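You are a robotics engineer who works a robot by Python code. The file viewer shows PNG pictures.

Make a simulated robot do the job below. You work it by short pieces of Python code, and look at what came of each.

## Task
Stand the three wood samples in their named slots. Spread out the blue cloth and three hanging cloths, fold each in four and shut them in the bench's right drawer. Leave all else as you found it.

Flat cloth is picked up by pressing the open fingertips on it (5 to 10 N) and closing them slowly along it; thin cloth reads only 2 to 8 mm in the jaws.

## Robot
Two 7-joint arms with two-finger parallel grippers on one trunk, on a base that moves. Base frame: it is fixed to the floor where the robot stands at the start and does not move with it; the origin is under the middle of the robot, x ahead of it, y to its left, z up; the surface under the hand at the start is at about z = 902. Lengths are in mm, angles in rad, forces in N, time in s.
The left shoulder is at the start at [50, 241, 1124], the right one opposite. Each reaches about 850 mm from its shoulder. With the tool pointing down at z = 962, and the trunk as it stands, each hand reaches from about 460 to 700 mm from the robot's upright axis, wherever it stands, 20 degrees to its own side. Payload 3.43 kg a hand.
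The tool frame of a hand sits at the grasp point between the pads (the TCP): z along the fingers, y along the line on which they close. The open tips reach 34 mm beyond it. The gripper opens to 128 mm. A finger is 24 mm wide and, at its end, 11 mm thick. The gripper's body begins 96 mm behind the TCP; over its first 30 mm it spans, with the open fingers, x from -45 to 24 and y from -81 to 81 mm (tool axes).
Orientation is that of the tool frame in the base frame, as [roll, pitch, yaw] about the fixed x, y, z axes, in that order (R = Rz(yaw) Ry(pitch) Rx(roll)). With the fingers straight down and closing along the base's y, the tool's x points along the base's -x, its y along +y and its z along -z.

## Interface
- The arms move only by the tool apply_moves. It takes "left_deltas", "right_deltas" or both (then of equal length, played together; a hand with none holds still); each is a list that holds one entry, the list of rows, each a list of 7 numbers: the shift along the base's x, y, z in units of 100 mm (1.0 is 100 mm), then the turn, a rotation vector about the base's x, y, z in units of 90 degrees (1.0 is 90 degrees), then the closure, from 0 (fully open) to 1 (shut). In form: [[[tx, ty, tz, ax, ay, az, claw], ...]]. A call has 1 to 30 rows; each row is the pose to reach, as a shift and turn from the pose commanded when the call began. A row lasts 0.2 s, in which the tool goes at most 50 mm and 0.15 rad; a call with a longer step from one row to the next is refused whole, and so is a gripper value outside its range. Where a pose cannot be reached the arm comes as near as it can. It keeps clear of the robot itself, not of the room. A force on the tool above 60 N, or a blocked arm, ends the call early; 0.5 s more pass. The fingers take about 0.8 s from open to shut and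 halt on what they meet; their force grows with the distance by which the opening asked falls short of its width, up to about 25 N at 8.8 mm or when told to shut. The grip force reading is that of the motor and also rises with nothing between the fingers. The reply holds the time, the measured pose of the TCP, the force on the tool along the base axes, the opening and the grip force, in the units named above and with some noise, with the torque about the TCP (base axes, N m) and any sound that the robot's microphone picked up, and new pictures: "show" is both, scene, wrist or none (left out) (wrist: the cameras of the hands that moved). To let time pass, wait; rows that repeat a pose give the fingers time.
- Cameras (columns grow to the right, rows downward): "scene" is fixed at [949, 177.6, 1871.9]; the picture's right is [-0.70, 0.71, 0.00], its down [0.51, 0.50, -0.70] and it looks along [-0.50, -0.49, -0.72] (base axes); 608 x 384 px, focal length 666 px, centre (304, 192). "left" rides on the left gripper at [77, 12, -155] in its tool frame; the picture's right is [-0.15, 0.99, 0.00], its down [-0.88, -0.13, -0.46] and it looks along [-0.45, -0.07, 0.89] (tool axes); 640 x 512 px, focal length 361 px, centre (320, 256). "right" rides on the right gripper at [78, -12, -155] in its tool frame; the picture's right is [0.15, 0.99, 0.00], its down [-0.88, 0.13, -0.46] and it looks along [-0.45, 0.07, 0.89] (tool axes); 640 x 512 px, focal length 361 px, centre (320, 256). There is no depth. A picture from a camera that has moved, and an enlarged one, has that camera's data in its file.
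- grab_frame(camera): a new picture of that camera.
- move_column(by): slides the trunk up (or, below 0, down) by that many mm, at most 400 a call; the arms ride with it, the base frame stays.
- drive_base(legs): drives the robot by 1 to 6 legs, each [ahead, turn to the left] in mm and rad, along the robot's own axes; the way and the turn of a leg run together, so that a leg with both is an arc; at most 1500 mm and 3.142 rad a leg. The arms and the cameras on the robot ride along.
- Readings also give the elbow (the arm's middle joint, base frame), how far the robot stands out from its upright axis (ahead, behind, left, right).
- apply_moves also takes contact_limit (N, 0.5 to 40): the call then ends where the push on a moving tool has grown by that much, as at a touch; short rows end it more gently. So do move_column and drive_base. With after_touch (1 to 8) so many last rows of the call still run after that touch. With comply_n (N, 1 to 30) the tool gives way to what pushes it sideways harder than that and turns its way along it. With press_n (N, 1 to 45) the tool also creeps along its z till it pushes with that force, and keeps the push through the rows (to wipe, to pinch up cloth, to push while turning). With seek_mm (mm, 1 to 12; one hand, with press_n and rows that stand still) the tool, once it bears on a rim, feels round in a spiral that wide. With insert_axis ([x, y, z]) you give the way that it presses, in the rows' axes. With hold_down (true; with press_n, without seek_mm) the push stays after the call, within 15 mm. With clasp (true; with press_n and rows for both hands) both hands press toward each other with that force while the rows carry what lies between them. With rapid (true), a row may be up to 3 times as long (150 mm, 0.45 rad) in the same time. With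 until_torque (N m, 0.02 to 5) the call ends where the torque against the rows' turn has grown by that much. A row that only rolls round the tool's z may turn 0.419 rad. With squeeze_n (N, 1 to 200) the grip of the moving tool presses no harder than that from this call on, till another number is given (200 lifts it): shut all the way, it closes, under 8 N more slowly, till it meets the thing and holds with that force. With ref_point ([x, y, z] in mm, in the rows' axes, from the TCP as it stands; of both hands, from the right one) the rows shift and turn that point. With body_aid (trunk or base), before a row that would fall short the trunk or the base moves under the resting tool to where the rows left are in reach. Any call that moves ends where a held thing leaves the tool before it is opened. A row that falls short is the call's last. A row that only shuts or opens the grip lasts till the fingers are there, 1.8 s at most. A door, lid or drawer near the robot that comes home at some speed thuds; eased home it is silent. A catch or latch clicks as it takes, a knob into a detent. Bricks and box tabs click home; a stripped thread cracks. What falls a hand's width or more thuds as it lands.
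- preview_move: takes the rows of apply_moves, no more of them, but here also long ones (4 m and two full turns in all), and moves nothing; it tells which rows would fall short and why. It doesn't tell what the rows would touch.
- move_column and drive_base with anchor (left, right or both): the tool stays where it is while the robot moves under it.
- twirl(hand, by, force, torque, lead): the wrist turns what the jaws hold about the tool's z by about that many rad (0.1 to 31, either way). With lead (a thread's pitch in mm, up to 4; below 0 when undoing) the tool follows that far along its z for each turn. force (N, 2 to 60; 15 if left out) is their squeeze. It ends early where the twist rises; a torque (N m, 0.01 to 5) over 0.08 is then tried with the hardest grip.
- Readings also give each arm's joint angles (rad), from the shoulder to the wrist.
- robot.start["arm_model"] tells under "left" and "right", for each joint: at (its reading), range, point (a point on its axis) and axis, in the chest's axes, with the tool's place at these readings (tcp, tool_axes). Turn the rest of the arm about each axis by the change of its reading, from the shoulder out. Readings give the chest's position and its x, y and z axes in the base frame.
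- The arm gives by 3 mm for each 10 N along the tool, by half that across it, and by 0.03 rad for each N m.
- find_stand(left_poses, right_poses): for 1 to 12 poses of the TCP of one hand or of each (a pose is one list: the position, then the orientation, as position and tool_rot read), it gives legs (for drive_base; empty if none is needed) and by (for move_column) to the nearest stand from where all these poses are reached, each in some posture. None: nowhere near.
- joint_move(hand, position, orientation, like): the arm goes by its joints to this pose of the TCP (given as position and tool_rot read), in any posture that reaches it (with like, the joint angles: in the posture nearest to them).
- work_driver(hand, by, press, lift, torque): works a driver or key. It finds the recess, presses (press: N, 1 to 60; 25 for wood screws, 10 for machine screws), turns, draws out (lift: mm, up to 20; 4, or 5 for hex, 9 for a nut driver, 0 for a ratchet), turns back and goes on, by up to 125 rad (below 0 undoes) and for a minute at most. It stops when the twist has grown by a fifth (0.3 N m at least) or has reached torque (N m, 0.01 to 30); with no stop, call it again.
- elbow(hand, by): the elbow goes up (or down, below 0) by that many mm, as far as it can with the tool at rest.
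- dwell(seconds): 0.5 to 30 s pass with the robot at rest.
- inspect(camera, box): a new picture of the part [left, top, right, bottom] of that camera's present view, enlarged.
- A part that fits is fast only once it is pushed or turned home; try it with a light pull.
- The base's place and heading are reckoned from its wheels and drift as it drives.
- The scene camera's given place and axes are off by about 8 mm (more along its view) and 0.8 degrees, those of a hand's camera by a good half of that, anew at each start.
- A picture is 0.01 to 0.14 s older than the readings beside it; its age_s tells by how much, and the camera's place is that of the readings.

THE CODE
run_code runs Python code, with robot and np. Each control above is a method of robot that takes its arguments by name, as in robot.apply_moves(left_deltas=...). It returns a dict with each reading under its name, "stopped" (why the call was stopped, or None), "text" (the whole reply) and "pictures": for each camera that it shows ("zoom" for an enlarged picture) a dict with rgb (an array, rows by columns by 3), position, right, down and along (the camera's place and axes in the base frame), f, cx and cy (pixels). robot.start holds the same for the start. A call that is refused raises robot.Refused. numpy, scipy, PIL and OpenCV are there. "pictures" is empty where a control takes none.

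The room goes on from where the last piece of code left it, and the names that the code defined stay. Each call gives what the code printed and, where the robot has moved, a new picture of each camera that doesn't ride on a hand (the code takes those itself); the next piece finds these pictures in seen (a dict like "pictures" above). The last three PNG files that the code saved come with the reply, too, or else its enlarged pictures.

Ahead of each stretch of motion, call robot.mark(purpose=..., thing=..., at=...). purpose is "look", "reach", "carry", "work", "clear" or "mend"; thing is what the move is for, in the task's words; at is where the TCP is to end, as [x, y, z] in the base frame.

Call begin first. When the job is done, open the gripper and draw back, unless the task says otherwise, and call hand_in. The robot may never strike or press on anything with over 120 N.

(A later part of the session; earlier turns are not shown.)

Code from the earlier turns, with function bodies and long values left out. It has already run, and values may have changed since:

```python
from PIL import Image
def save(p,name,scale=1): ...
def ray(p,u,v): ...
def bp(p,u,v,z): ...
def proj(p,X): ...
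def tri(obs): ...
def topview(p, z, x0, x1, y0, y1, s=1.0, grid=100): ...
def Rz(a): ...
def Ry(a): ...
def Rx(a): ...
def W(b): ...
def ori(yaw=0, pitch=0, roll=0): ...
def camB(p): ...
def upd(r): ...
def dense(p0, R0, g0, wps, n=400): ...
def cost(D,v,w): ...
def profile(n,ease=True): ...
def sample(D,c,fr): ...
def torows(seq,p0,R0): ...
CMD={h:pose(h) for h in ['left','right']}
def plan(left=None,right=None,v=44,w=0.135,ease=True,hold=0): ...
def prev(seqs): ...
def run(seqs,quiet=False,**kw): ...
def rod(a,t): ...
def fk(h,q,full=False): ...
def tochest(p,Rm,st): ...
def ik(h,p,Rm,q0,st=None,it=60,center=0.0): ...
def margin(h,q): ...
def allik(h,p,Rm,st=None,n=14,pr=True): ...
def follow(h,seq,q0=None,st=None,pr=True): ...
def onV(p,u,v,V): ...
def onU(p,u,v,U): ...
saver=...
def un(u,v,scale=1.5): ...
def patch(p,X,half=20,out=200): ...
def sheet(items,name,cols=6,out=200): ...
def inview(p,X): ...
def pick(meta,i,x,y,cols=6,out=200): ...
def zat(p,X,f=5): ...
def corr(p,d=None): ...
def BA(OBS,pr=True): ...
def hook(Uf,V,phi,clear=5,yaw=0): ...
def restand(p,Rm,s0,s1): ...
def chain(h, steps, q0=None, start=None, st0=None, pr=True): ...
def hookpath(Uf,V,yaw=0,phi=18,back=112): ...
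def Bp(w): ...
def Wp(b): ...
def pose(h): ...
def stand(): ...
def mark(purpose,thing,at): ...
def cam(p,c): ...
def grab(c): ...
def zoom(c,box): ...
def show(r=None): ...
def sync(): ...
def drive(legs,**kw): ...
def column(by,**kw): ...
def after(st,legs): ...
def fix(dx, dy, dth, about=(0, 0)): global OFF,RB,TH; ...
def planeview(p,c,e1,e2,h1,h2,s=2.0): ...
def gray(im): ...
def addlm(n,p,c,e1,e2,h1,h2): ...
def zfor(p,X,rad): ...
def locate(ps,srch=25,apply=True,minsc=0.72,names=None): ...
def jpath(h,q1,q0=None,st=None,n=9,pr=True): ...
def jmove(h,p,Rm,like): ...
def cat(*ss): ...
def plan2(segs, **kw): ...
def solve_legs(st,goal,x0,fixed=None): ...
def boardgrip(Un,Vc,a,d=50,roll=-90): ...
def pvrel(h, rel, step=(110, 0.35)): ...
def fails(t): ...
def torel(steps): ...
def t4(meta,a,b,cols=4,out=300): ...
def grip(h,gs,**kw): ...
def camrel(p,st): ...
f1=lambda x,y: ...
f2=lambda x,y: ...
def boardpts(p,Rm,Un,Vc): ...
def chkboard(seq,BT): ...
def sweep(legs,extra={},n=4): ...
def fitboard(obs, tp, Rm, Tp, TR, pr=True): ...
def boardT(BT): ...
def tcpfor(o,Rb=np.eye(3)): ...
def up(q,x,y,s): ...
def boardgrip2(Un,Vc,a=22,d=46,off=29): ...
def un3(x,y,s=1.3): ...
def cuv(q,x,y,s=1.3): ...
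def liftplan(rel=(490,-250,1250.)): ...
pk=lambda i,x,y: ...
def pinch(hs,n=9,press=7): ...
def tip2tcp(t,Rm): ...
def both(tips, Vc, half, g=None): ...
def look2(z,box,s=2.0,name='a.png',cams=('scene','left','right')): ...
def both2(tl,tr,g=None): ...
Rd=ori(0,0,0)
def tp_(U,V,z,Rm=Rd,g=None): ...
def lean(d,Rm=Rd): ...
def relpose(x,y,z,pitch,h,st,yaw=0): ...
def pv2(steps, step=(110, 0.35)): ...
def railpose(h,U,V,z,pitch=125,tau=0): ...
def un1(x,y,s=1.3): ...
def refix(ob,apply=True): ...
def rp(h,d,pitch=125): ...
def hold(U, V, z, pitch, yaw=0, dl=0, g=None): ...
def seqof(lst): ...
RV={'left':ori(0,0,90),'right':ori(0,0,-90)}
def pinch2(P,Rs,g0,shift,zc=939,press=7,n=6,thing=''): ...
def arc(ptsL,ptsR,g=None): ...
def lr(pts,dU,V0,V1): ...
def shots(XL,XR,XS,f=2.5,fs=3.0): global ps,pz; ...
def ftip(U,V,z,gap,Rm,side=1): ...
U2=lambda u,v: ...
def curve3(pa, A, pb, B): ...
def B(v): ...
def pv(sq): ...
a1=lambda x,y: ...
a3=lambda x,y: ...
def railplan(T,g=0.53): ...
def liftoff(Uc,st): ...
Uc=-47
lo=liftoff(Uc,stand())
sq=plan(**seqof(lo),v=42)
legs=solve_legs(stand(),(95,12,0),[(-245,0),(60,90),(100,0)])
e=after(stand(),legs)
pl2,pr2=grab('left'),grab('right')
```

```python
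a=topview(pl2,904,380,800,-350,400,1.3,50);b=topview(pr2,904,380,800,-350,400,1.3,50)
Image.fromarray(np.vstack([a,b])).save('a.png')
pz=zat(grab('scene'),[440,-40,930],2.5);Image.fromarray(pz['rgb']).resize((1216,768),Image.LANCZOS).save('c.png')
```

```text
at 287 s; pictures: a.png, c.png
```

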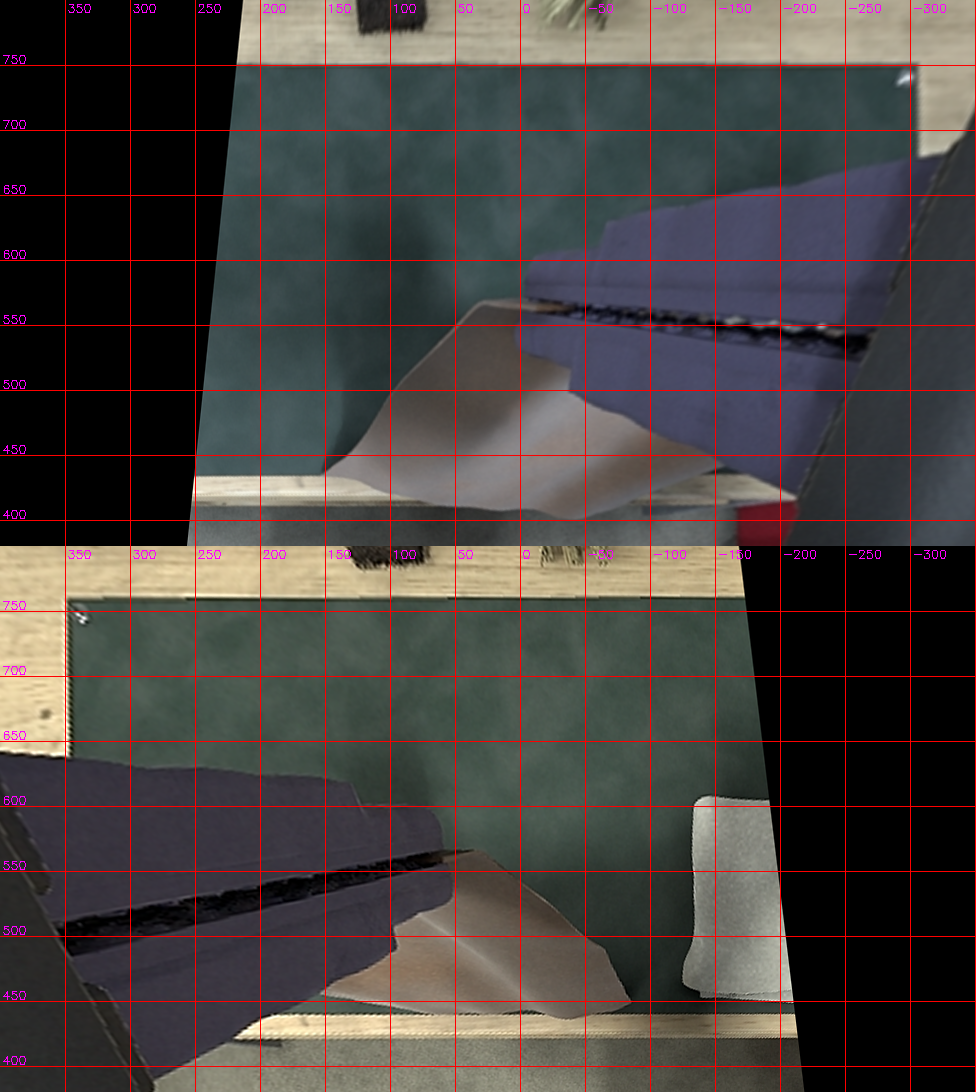

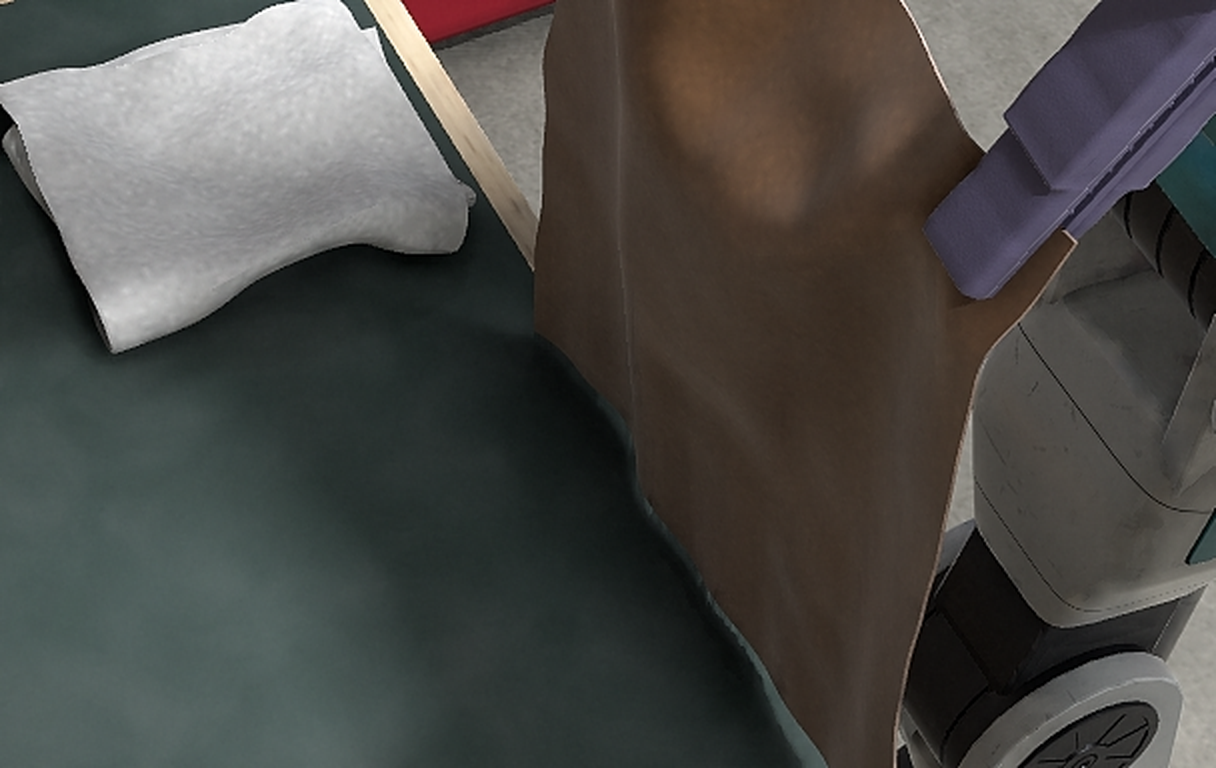

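```python
fix(-3,-5,0);sync();Vc=12
lay=[hold(U,Vc,z,ph,0,g=1.0) for U,z,ph in [(452,1160,26),(516,1104,24),(616,1004,16),(686,937,7),(712,916,-4)]]
sq=plan(**seqof(lay),v=34)
print(pv(sq))
mark('carry','brown hanging cloth',lay[-1]['right'][0])
r=run(sq)
ps=look2(905,(400,780,-160,200),1.6)
```

```text
(14, 'every row is in reach')
left p [714.5 113.3 949.8] z [-0.064, -0.103, -0.993] y [0.998, -0.003, -0.064] F [-2.3  0.3  1.9] w 2.0 gf 25.0 
    q [1.48, 0.01, -1.52, 0.44, 1.61, -1.53, -1.16] elb [ 447.9  241.2 1202. ]
right p [714.8 -89.2 949.3] z [-0.066, 0.105, -0.992] y [-0.998, -0.003, 0.066] F [-0.1  0.2 -0.6] w 2.0 gf 25.3 
    q [1.49, 0.08, -1.54, 0.53, 1.63, -1.52, -1.12] elb [ 452.9 -229.9 1202. ]
stand [  89.6   12.2    0.7 1227.2] out [700.0, 280.0, 290.0, 310.0] t 290.7
at 291 s; pictures: scene, a.png
```

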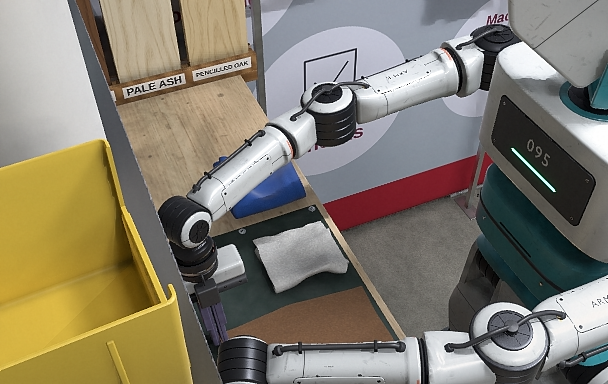

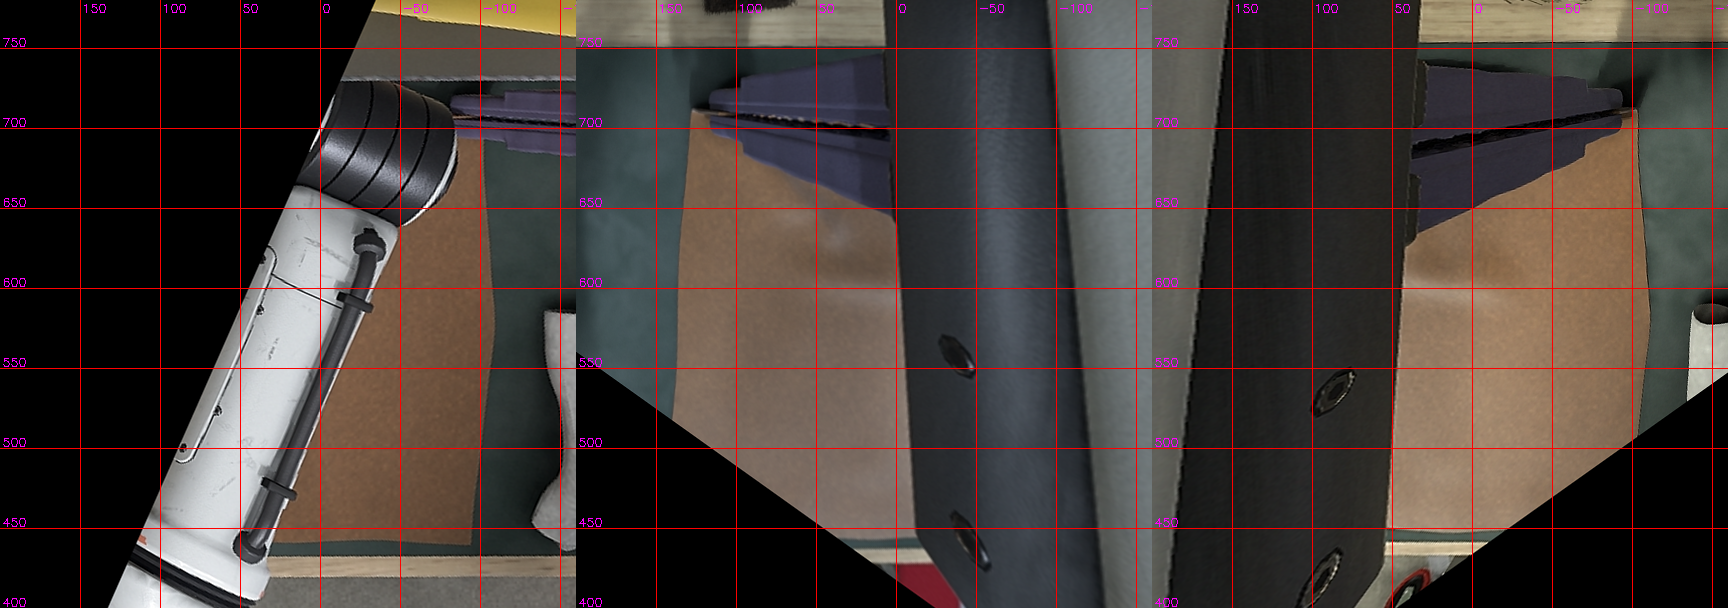

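```python
sync()
mark('clear','brown cloth',[590,-84,1010])
sq=cat({h:[(CMD[h][0],CMD[h][1],0.66)]*2 for h in CMD},plan(left=[([712,112,990],CMD['left'][1],0.66),([660,113,1015],RV['left'],0.66),([590,114,1005],RV['left'],0.66)],right=[([712,-88,990],CMD['right'][1],0.66),([660,-86,1015],RV['right'],0.66),([590,-84,1005],RV['right'],0.66)],v=36))
print(pv(sq))
r=run(sq)
r=upd(robot.dwell(seconds=1.0))
ps=look2(905,(400,780,-160,200),1.6)
```

```text
(9, 'every row is in reach')
left p [ 590.   114.1 1005.3] z [-0.006, -0.0, -1.0] y [1.0, 0.001, -0.006] F [-0.9 -1.  -0.2] w 43.2 gf 0.0 
    q [1.6, 0.42, -1.57, 1.5, 1.6, -1.59, -0.51] elb [ 427.6  366.7 1236. ]
right p [ 589.5  -84.4 1005. ] z [-0.002, -0.002, -1.0] y [-1.0, -0.0, 0.002] F [-0.7 -0.6  0.1] w 43.9 gf 0.1 
    q [1.62, 0.44, -1.59, 1.52, 1.62, -1.57, -0.48] elb [ 432.7 -340.4 1240. ]
stand [  89.6   12.2    0.7 1226.5] out [570.0, 280.0, 410.0, 420.0] t 293.8
at 295 s; pictures: scene, a.png
```

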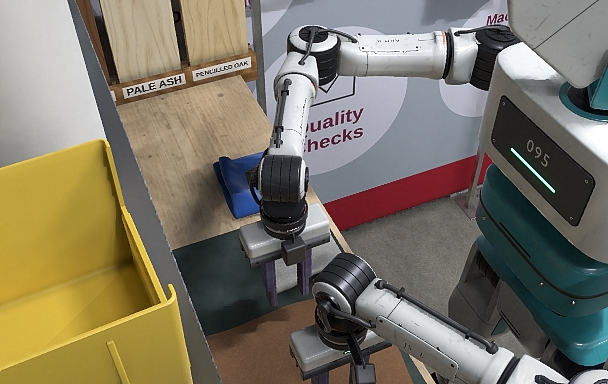

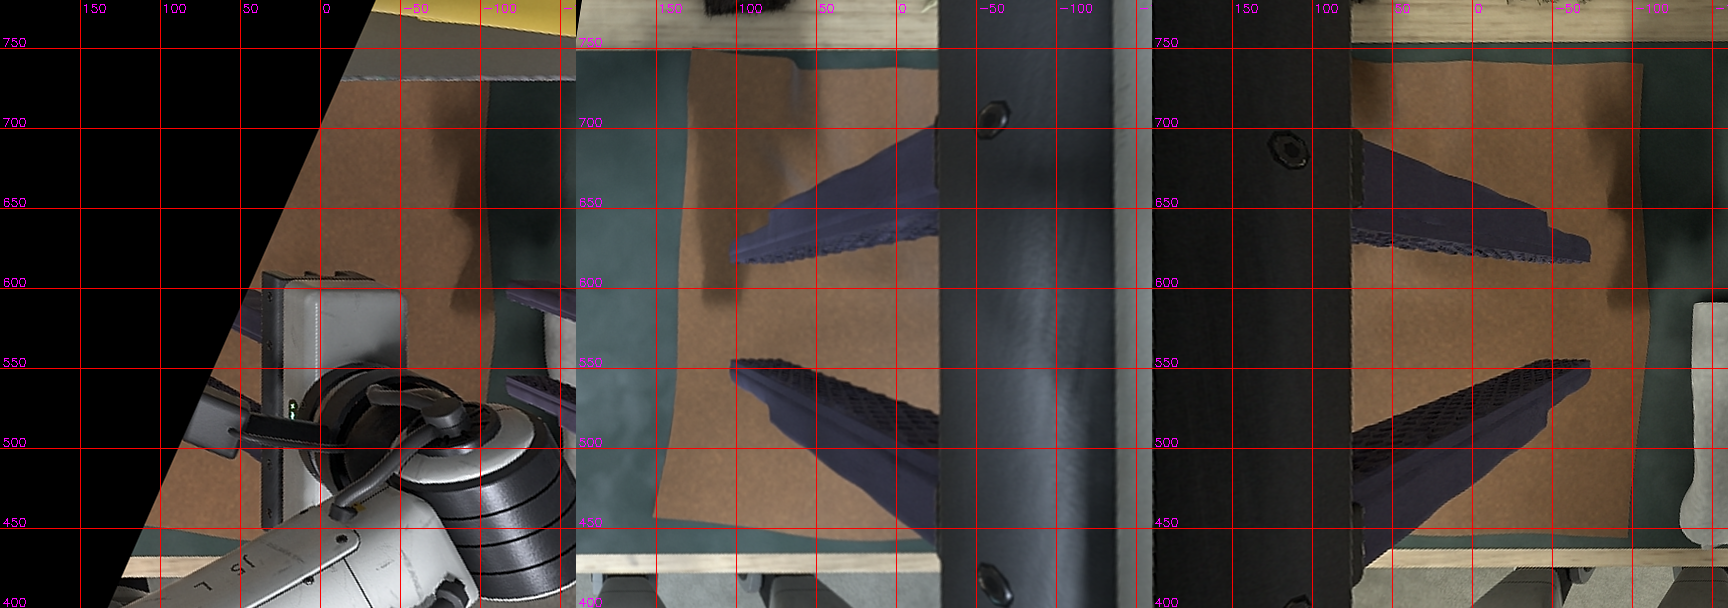

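```python
sync()
def pinchmid(P,g0=0.66,zc=939,press=7,n=6,thing=''):
    hs=list(P)
    mark('reach',thing,[*P[hs[-1]],zc])
    r=run(plan(**{h:[([*P[h],zc+22],RV[h],g0),([*P[h],zc+3.5],RV[h],g0)] for h in hs},v=26),quiet=True)
    if r['stopped']: show(r);return r
    mark('work',thing,[*P[hs[-1]],zc])
    return run({h:[(CMD[h][0],CMD[h][1],g) for g in [g0]*4+list(np.linspace(g0,1,n+1)[1:])+[1.0]*2] for h in hs},press_n=press)
r=pinchmid({'left':(602,115),'right':(589,-88)},thing='brown cloth')
pl2,pr2=grab('left'),grab('right')
Image.fromarray(np.hstack([np.rot90(pl2['rgb'],1),np.rot90(pr2['rgb'],3)])).save('a.png')
```

```text
left p [601.6 114.7 938.6] z [0.006, 0.0, -1.0] y [1.0, 0.0, 0.006] F [-2.3 -2.9  7.1] w 2.4 gf 22.4 
    q [1.48, 0.4, -1.61, 1.43, 1.5, -1.48, -0.54] elb [ 429.3  359.8 1201. ]
right p [589.1 -87.4 938.9] z [0.004, -0.004, -1.0] y [-1.0, -0.0, -0.004] F [-1.9 -1.5  6.9] w 8.5 gf 2.6 
    q [1.5, 0.45, -1.64, 1.52, 1.51, -1.47, -0.48] elb [ 431.8 -340.8 1205. ]
stand [  89.6   12.2    0.7 1226.6] out [580.0, 280.0, 410.0, 420.0] t 303.7
at 304 s; pictures: scene, a.png
```

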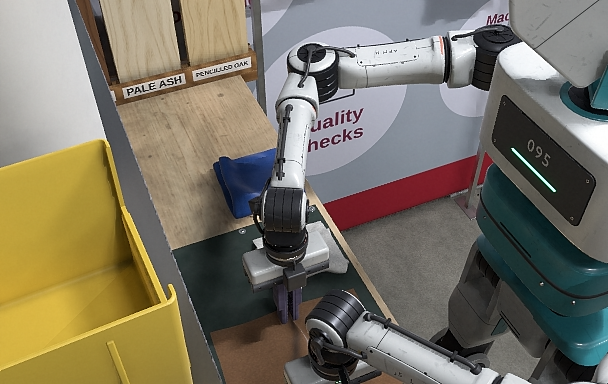

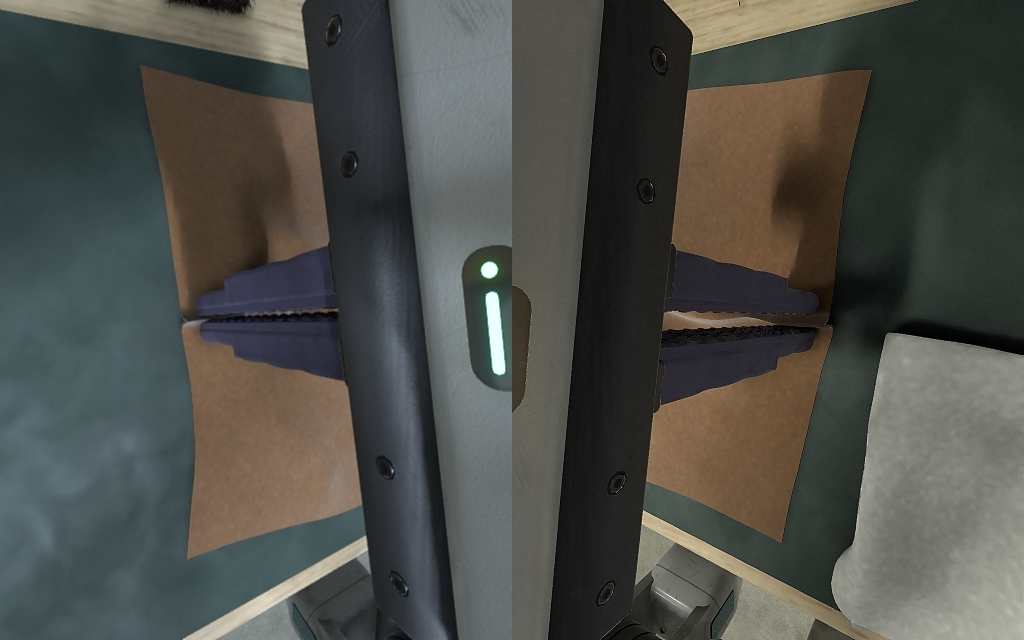

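```python
sync()
print(r['text'][-600:])
r=run({h:[(CMD[h][0]+[0,0,5],CMD[h][1],0.985 if h=='right' else 1.0),(CMD[h][0]+[0,0,8],CMD[h][1],1.0)] for h in CMD})
```

```text
rce: [-2.27, -0.85, 6.71]
right_ft_torque: [0.14, 0.16, -0.06]
right_grip_width: 8.5
right_grip_force: 2.6
right_joint angles: [1.501, 0.447, -1.637, 1.515, 1.51, -1.473, -0.485]
right_elbow: [275.0, -473.0, 1205.0]
left joints allow a turn about the tool's z of: [2.443, -3.491]
right joints allow a turn about the tool's z of: [3.491, -2.443]
trunk travel left (down, up): [-398.0, 3.0]
robot x, y, heading: [89.2, -17.9, -0.37]
stands out: [580.0, 280.0, 410.0, 420.0]
chest position: [89.8, -17.6, 1226.6]
chest axes: [[0.9316, -0.3634, 0.0012], [0.3634, 0.9316, -0.0001], [-0.0011, 0.0005, 1.0]]
left p [602.3 114.9 944.3] z [0.002, 0.0, -1.0] y [1.0, 0.0, 0.002] F [-1.5 -2.4 -0.6] w 2.4 gf 21.5 
    q [1.49, 0.4, -1.6, 1.44, 1.51, -1.5, -0.55] elb [ 430.2  360.2 1203. ]
right p [588.8 -88.1 942.6] z [0.004, -0.004, -1.0] y [-1.0, -0.0, -0.004] F [-1.2 -0.9 -0.8] w 2.7 gf 17.4 
    q [1.51, 0.45, -1.63, 1.53, 1.51, -1.48, -0.48] elb [ 431.6 -343.  1207. ]
stand [  89.6   12.2    0.7 1226.5] out [580.0, 280.0, 410.0, 420.0] t 305.3
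at 305 s; pictures: scene
```

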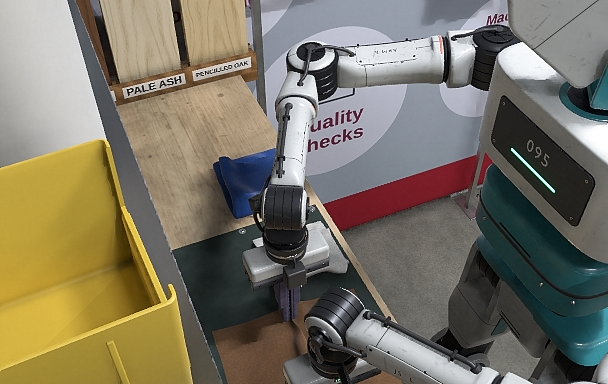

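```python
sync()
mark('work','brown cloth',[598,-88,1080])
sq=plan(**both2([(601,115,975,0),(598,115,1044,4)],[(592,-88.5,975,0),(598,-89,1044,4)],1.0),v=34)
r=run(sq)
pl2,pr2=grab('left'),grab('right')
lz=zat(pl2,[598,125,980],1.7);rz=zat(pr2,[598,-98,980],1.7)
Image.fromarray(np.hstack([np.rot90(lz['rgb'],1),np.rot90(rz['rgb'],3)])).save('a.png')
pz=zat(grab('scene'),[598,-40,980],3);Image.fromarray(pz['rgb']).resize((1216,768),Image.LANCZOS).save('c.png')
```

```text
left p [ 595.2  115.7 1078.4] z [0.067, -0.005, -0.998] y [0.998, 0.002, 0.067] F [-1.7 -2.6  0.4] w 2.4 gf 21.7 
    q [1.71, 0.44, -1.48, 1.52, 1.63, -1.68, -0.49] elb [ 424.2  369.7 1267. ]
right p [ 595.3  -89.  1078.3] z [0.065, 0.002, -0.998] y [-0.998, 0.0, -0.065] F [-0.7 -0.2 -1. ] w 2.7 gf 17.4 
    q [1.72, 0.46, -1.51, 1.54, 1.65, -1.68, -0.48] elb [ 428.3 -345.4 1271. ]
stand [  89.6   12.2    0.7 1226.7] out [560.0, 280.0, 420.0, 420.0] t 307.0
at 308 s; pictures: scene, a.png, c.png
```

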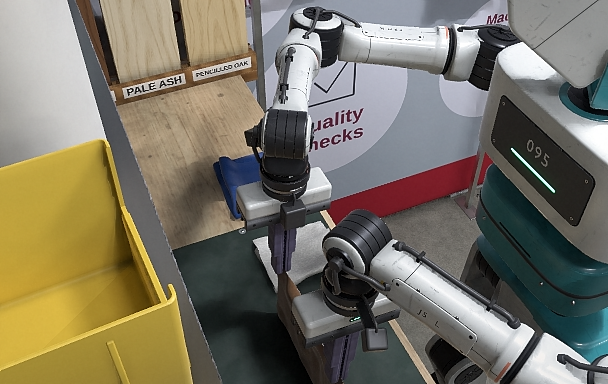

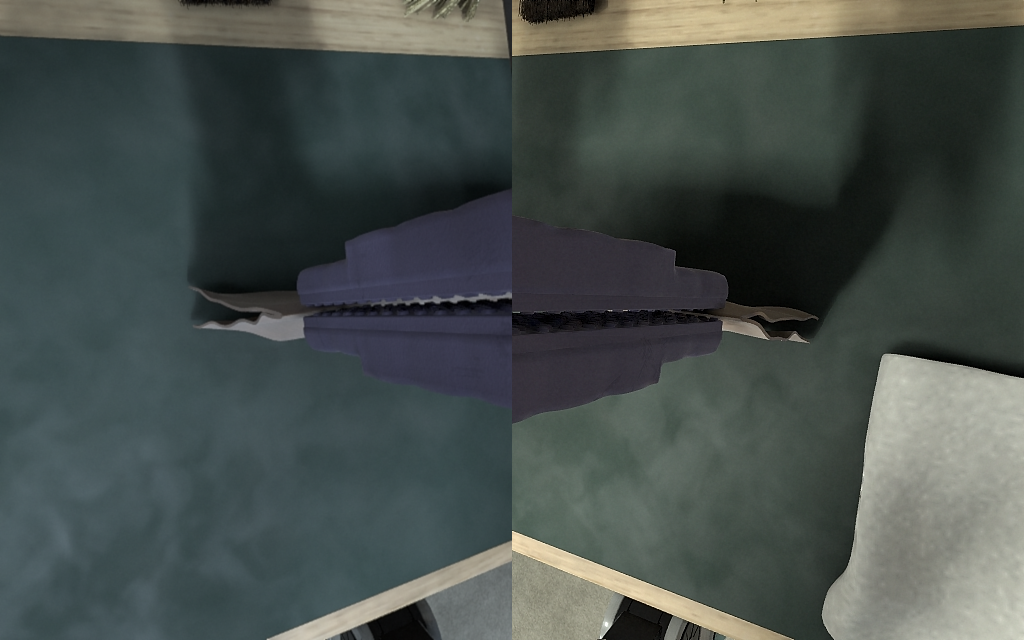

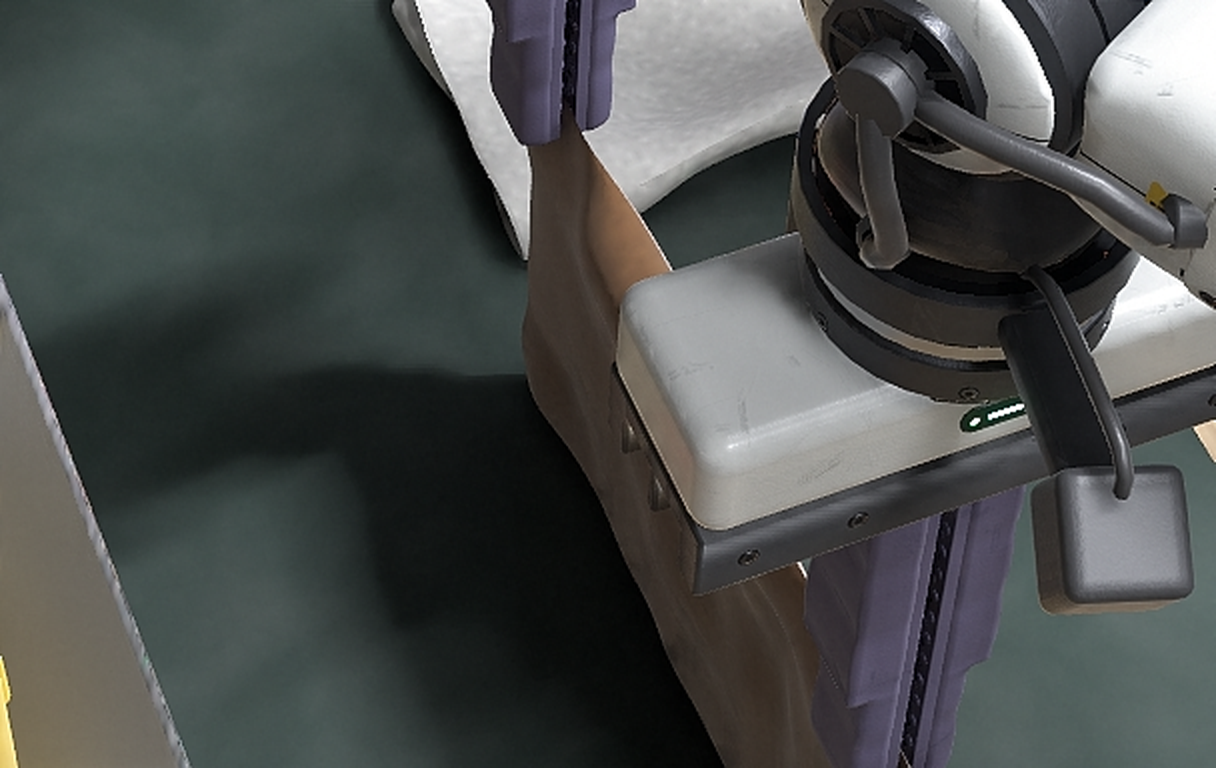

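```python
pts=[(592,1030,6),(564,1000,12),(516,955,22),(474,921,30)]
sq=plan(**both2([(U,115,z,ph) for U,z,ph in pts],[(U,-89,z,ph) for U,z,ph in pts],1.0),v=26)
print(pv(sq))
mark('work','brown cloth',sq['right'][-1][0])
r=run(sq)
ps=look2(907,(400,680,-160,200),2.0)
```

```text
(9, 'every row is in reach')
left p [457.3 115.3 950.2] z [0.494, -0.003, -0.869] y [0.869, 0.005, 0.494] F [-0.3 -2.2  1.1] w 2.4 gf 21.8 
    q [1.48, 0.56, -1.8, 2.41, 0.82, -1.6, 0.32] elb [ 408.8  405.5 1199. ]
right p [457.6 -89.4 950.3] z [0.497, 0.002, -0.868] y [-0.868, 0.004, -0.497] F [ 1.5 -1.7 -2.3] w 2.7 gf 16.9 
    q [1.5, 0.57, -1.83, 2.43, 0.82, -1.6, 0.35] elb [ 414.9 -376.7 1204. ]
stand [  89.6   12.2    0.7 1227.1] out [400.0, 280.0, 450.0, 460.0] t 310.7
at 311 s; pictures: scene, a.png
```

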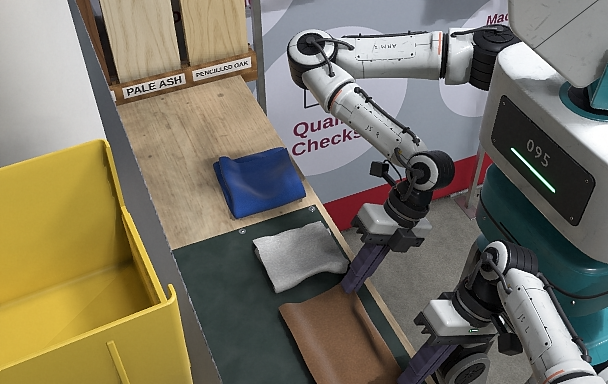

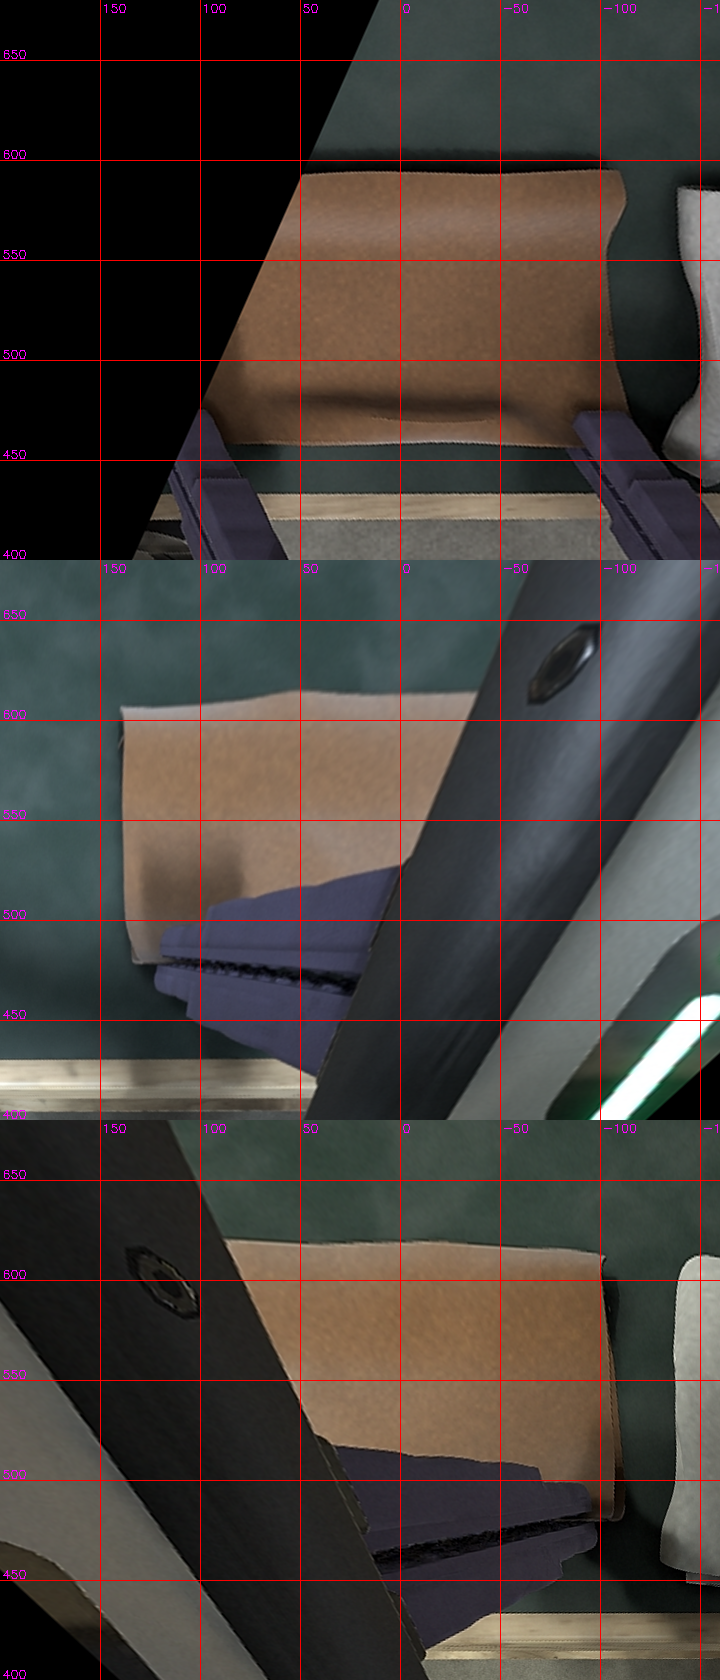

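```python
lz=zat(ps['left'],[585,135,912],4);rz=zat(ps['right'],[585,-105,912],4)
Image.fromarray(np.hstack([np.rot90(lz['rgb'],1),np.rot90(rz['rgb'],3)])).resize((1536,960),Image.LANCZOS).save('a.png')
pz=zat(grab('scene'),[570,-50,915],5);Image.fromarray(pz['rgb']).resize((1216,768),Image.LANCZOS).save('c.png')
```

```text
at 311 s; pictures: a.png, c.png
```

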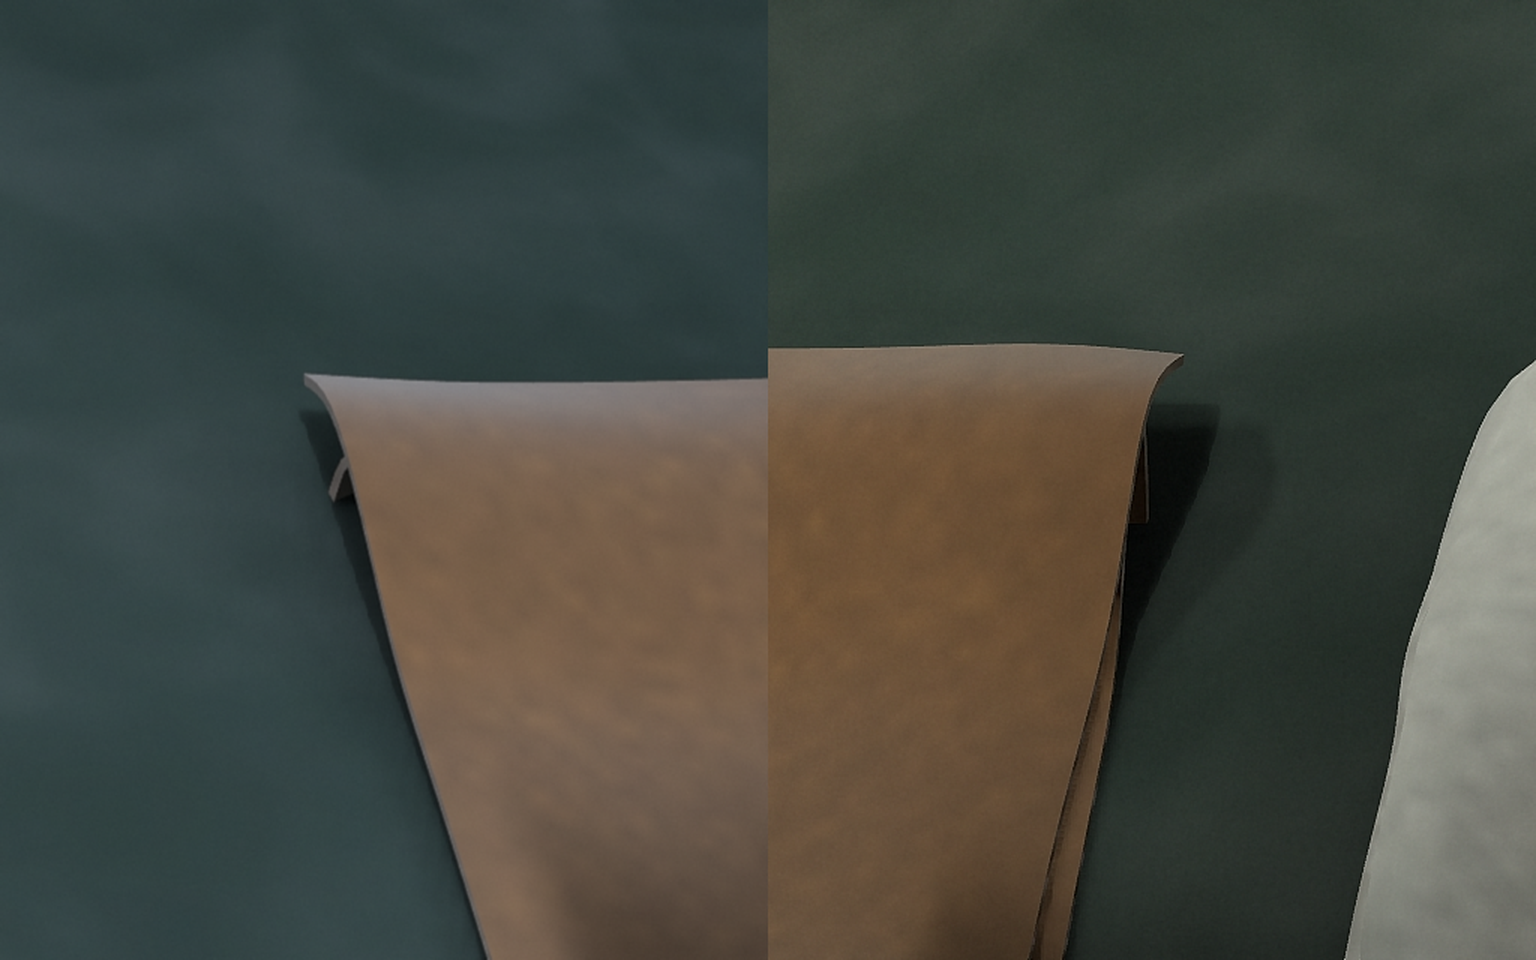

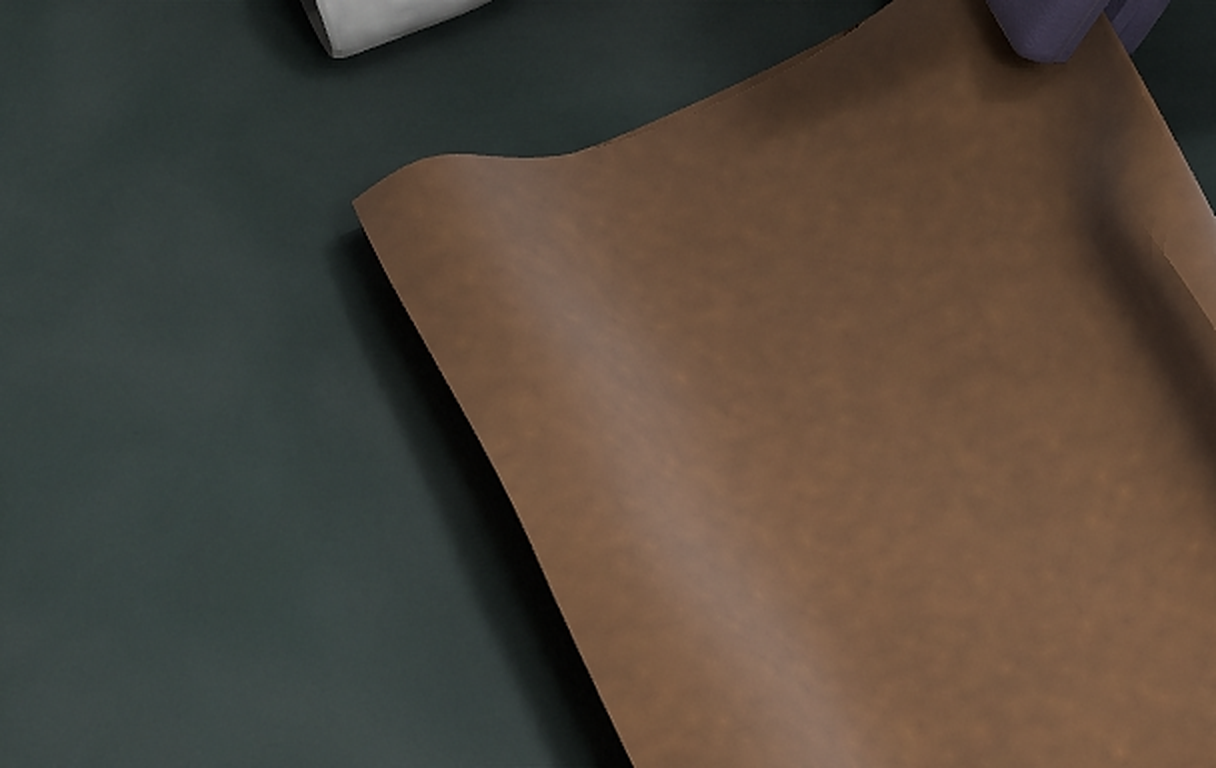

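```python
sq=plan(**both2([(456,115,920,30)],[(456,-89,920,30)],1.0),v=14)
print(pv(sq))
mark('work','brown cloth',sq['right'][-1][0])
r=run(sq)
ps={c:grab(c) for c in ('left','right')}
lz=zat(ps['left'],[545,135,912],2);rz=zat(ps['right'],[545,-105,912],2)
Image.fromarray(np.hstack([np.rot90(lz['rgb'],1),np.rot90(rz['rgb'],3)])).save('a.png')
pz=zat(grab('scene'),[530,-30,915],3.5);Image.fromarray(pz['rgb']).resize((1216,768),Image.LANCZOS).save('c.png')
```

```text
(2, 'every row is in reach')
left p [438.9 115.4 948.9] z [0.5, -0.002, -0.866] y [0.866, 0.003, 0.5] F [-1.5 -2.2  0.3] w 2.4 gf 21.5 
    q [1.46, 0.54, -1.82, 2.46, 0.79, -1.65, 0.38] elb [ 411.   399.8 1193. ]
right p [439.3 -89.2 949.6] z [0.497, 0.002, -0.868] y [-0.868, 0.001, -0.497] F [ 0.5 -2.6 -1.5] w 2.7 gf 17.2 
    q [1.49, 0.55, -1.83, 2.48, 0.8, -1.65, 0.41] elb [ 418.1 -371.1 1199. ]
stand [  89.6   12.2    0.7 1227.1] out [390.0, 280.0, 450.0, 450.0] t 311.5
at 312 s; pictures: scene, a.png, c.png
```

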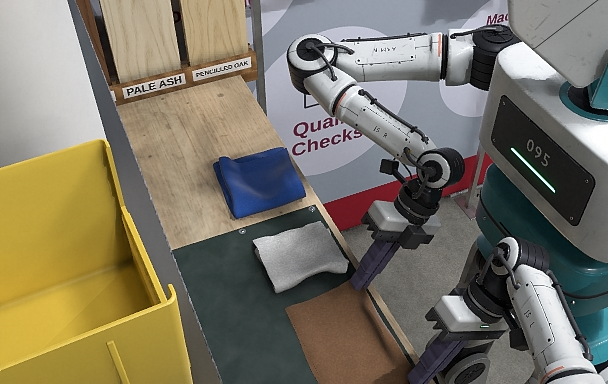

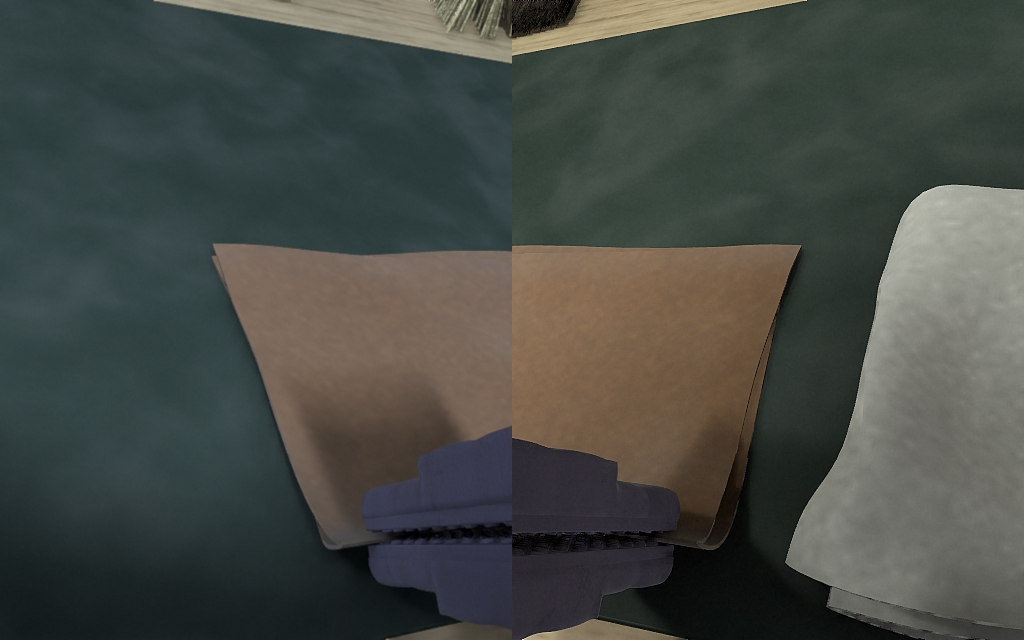

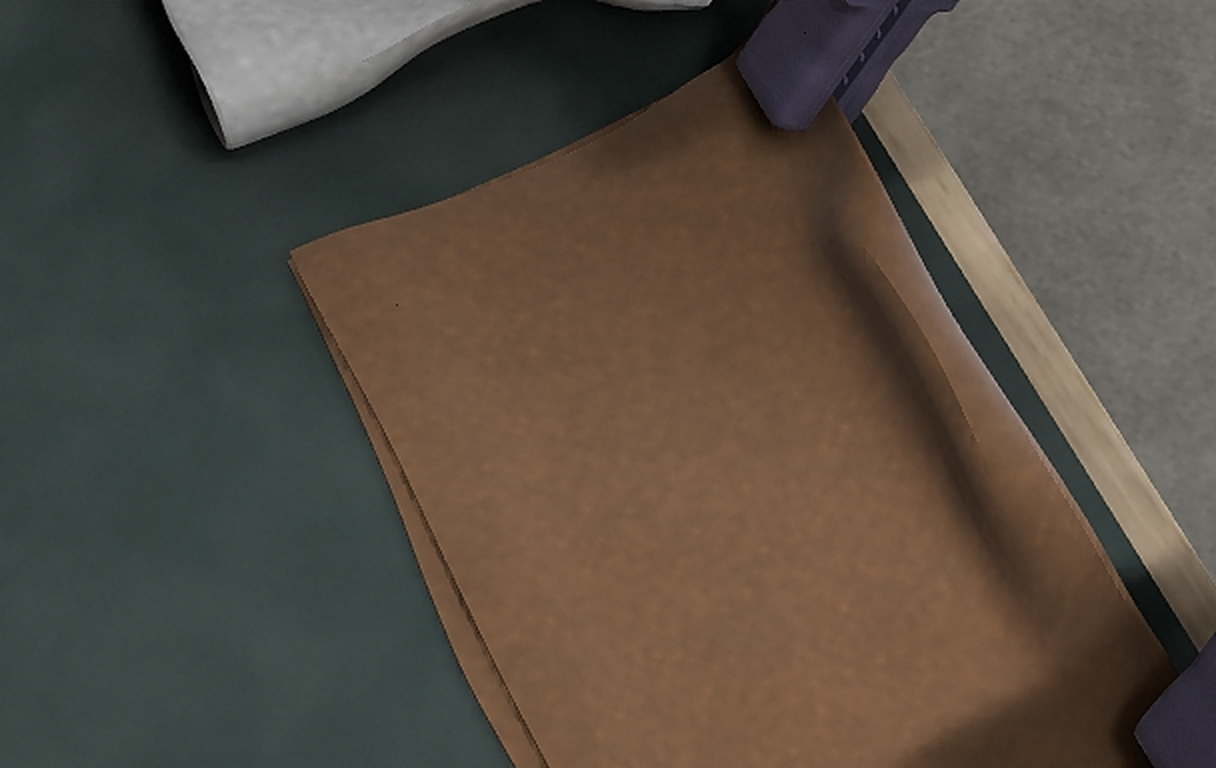

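```python
sync()
mark('clear','brown cloth',[450,-320,1070])
sq=cat({h:[(CMD[h][0]+[0,0,2],CMD[h][1],0.75)]*2 for h in CMD},
 plan(left=[([432,116,985],ori(0,26,90),0.7),([470,120,1005],ori(0,10,45),0.66),([512,122,985],Rd,0.64)],
      right=[([434,-92,985],ori(0,26,-90),0.7),([450,-190,1045],ori(0,20,-90),0.6),([460,-310,1070],ori(0,20,-90),0.53)],v=40,w=0.14))
print(pv(sq))
r=run(sq)
ps=look2(907,(400,640,-160,200),2.0,cams=('scene','left'))
lz=zat(ps['left'],[512,130,907],2.5);saver(lz,'b.png',2,1.4)
```

```text
(16, 'every row is in reach')
left p [512.1 121.7 984.9] z [0.0, 0.004, -1.0] y [0.003, 1.0, 0.004] F [-3.3 -2.6  0.4] w 46.2 gf 0.1 
    q [1.44, 0.55, -1.43, 1.86, 1.48, -1.67, 1.28] elb [ 409.9  402.7 1193. ]
right p [ 460.4 -310.2 1069.8] z [0.341, 0.003, -0.94] y [-0.94, 0.003, -0.341] F [-0.6 -2.6 -2.9] w 58.5 gf 0.0 
    q [1.73, 1.5, -1.46, 2.4, 1.51, -1.53, -0.66] elb [ 187.9 -535.8 1236. ]
stand [  89.6   12.2    0.7 1226.8] out [470.0, 280.0, 450.0, 610.0] t 315.3
at 315 s; pictures: scene, a.png, b.png
```

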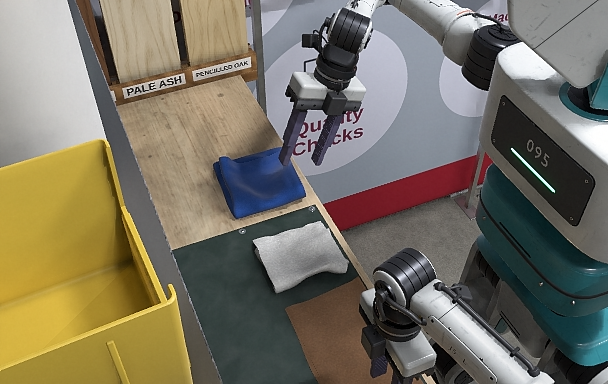

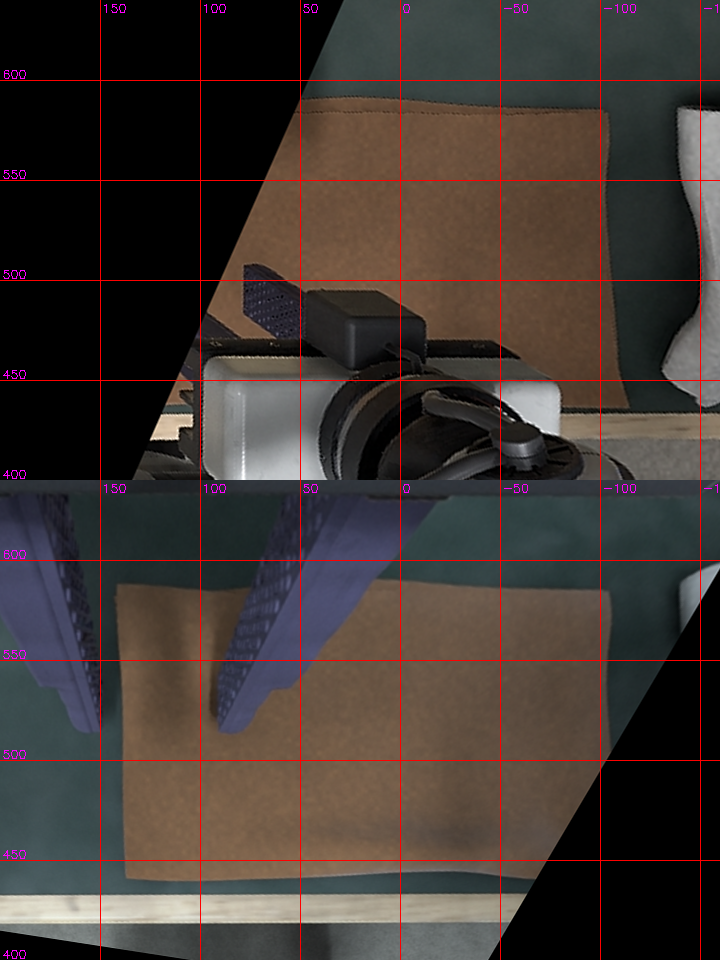

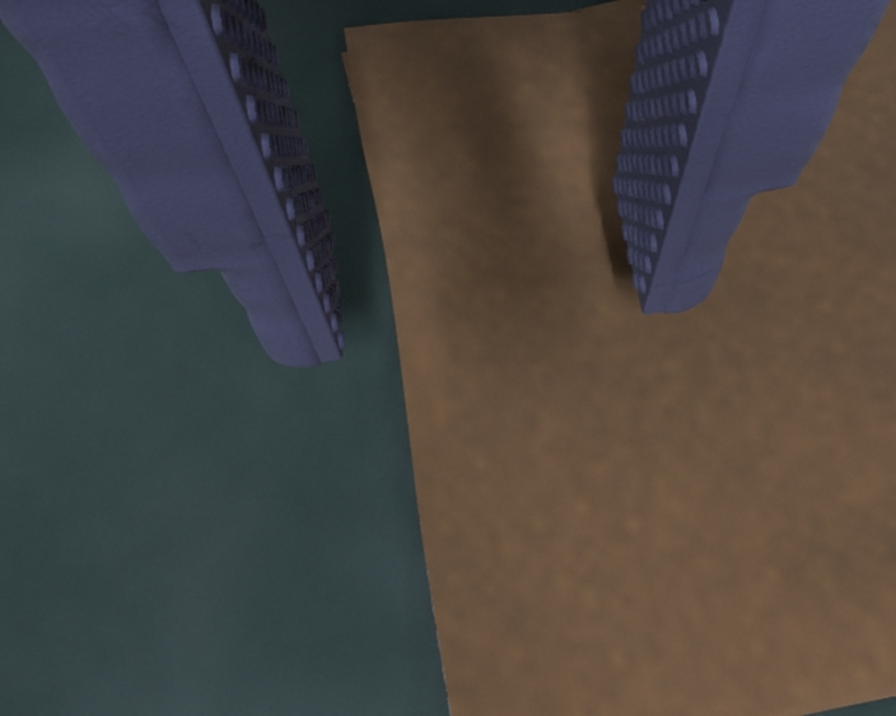

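```python
def edgepinch(U,Ve,thing,gap=46,tilt=-3.5,press=8,zt=905.5):
    h='left';Rl=lean(tilt);g0=1-gap/128;Vc_=Ve+4-gap/2
    mark('reach',thing,tip2tcp([U,Vc_,zt],Rl))
    r=run(plan(left=[tp_(U,Vc_,zt+25,Rl,g0),tp_(U,Vc_,zt+3.5,Rl,g0)],v=26),quiet=True)
    if r['stopped']: show(r);return r
    shift=np.array([0,-(gap-6)/2,0]);n=5
    mark('work',thing,tip2tcp([U,Vc_,zt],Rl)+shift)
    return run({h:[(CMD[h][0],CMD[h][1],g0)]*4+[(CMD[h][0]+shift*k/n,CMD[h][1],g0+(1-g0)*k/n if k<n else 1.0) for k in range(1,n+1)]+[(CMD[h][0]+shift,CMD[h][1],1.0)]*2},press_n=press)
sync()
r=edgepinch(514,139,'brown cloth',gap=48)
p=grab('left');saver(zat(p,[514,100,915],1.6),'a.png',2,1.5)
```

```text
left p [513.5 100.7 938.7] z [-0.003, -0.061, -0.998] y [-0.006, 0.998, -0.061] F [-5.6  0.7  7. ] w 3.4 gf 24.6 
    q [1.33, 0.53, -1.46, 1.83, 1.4, -1.56, 1.28] elb [ 408.   396.6 1164. ]
right p [ 459.4 -310.2 1070.1] z [0.342, 0.003, -0.94] y [-0.94, 0.003, -0.342] F [ 0.1 -1.6 -0.8] w 58.5 gf 0.2 
    q [1.73, 1.5, -1.46, 2.4, 1.51, -1.53, -0.66] elb [ 187.9 -535.8 1236. ]
stand [  89.6   12.2    0.7 1226.8] out [470.0, 280.0, 440.0, 610.0] t 318.8
at 319 s; pictures: scene, a.png
```

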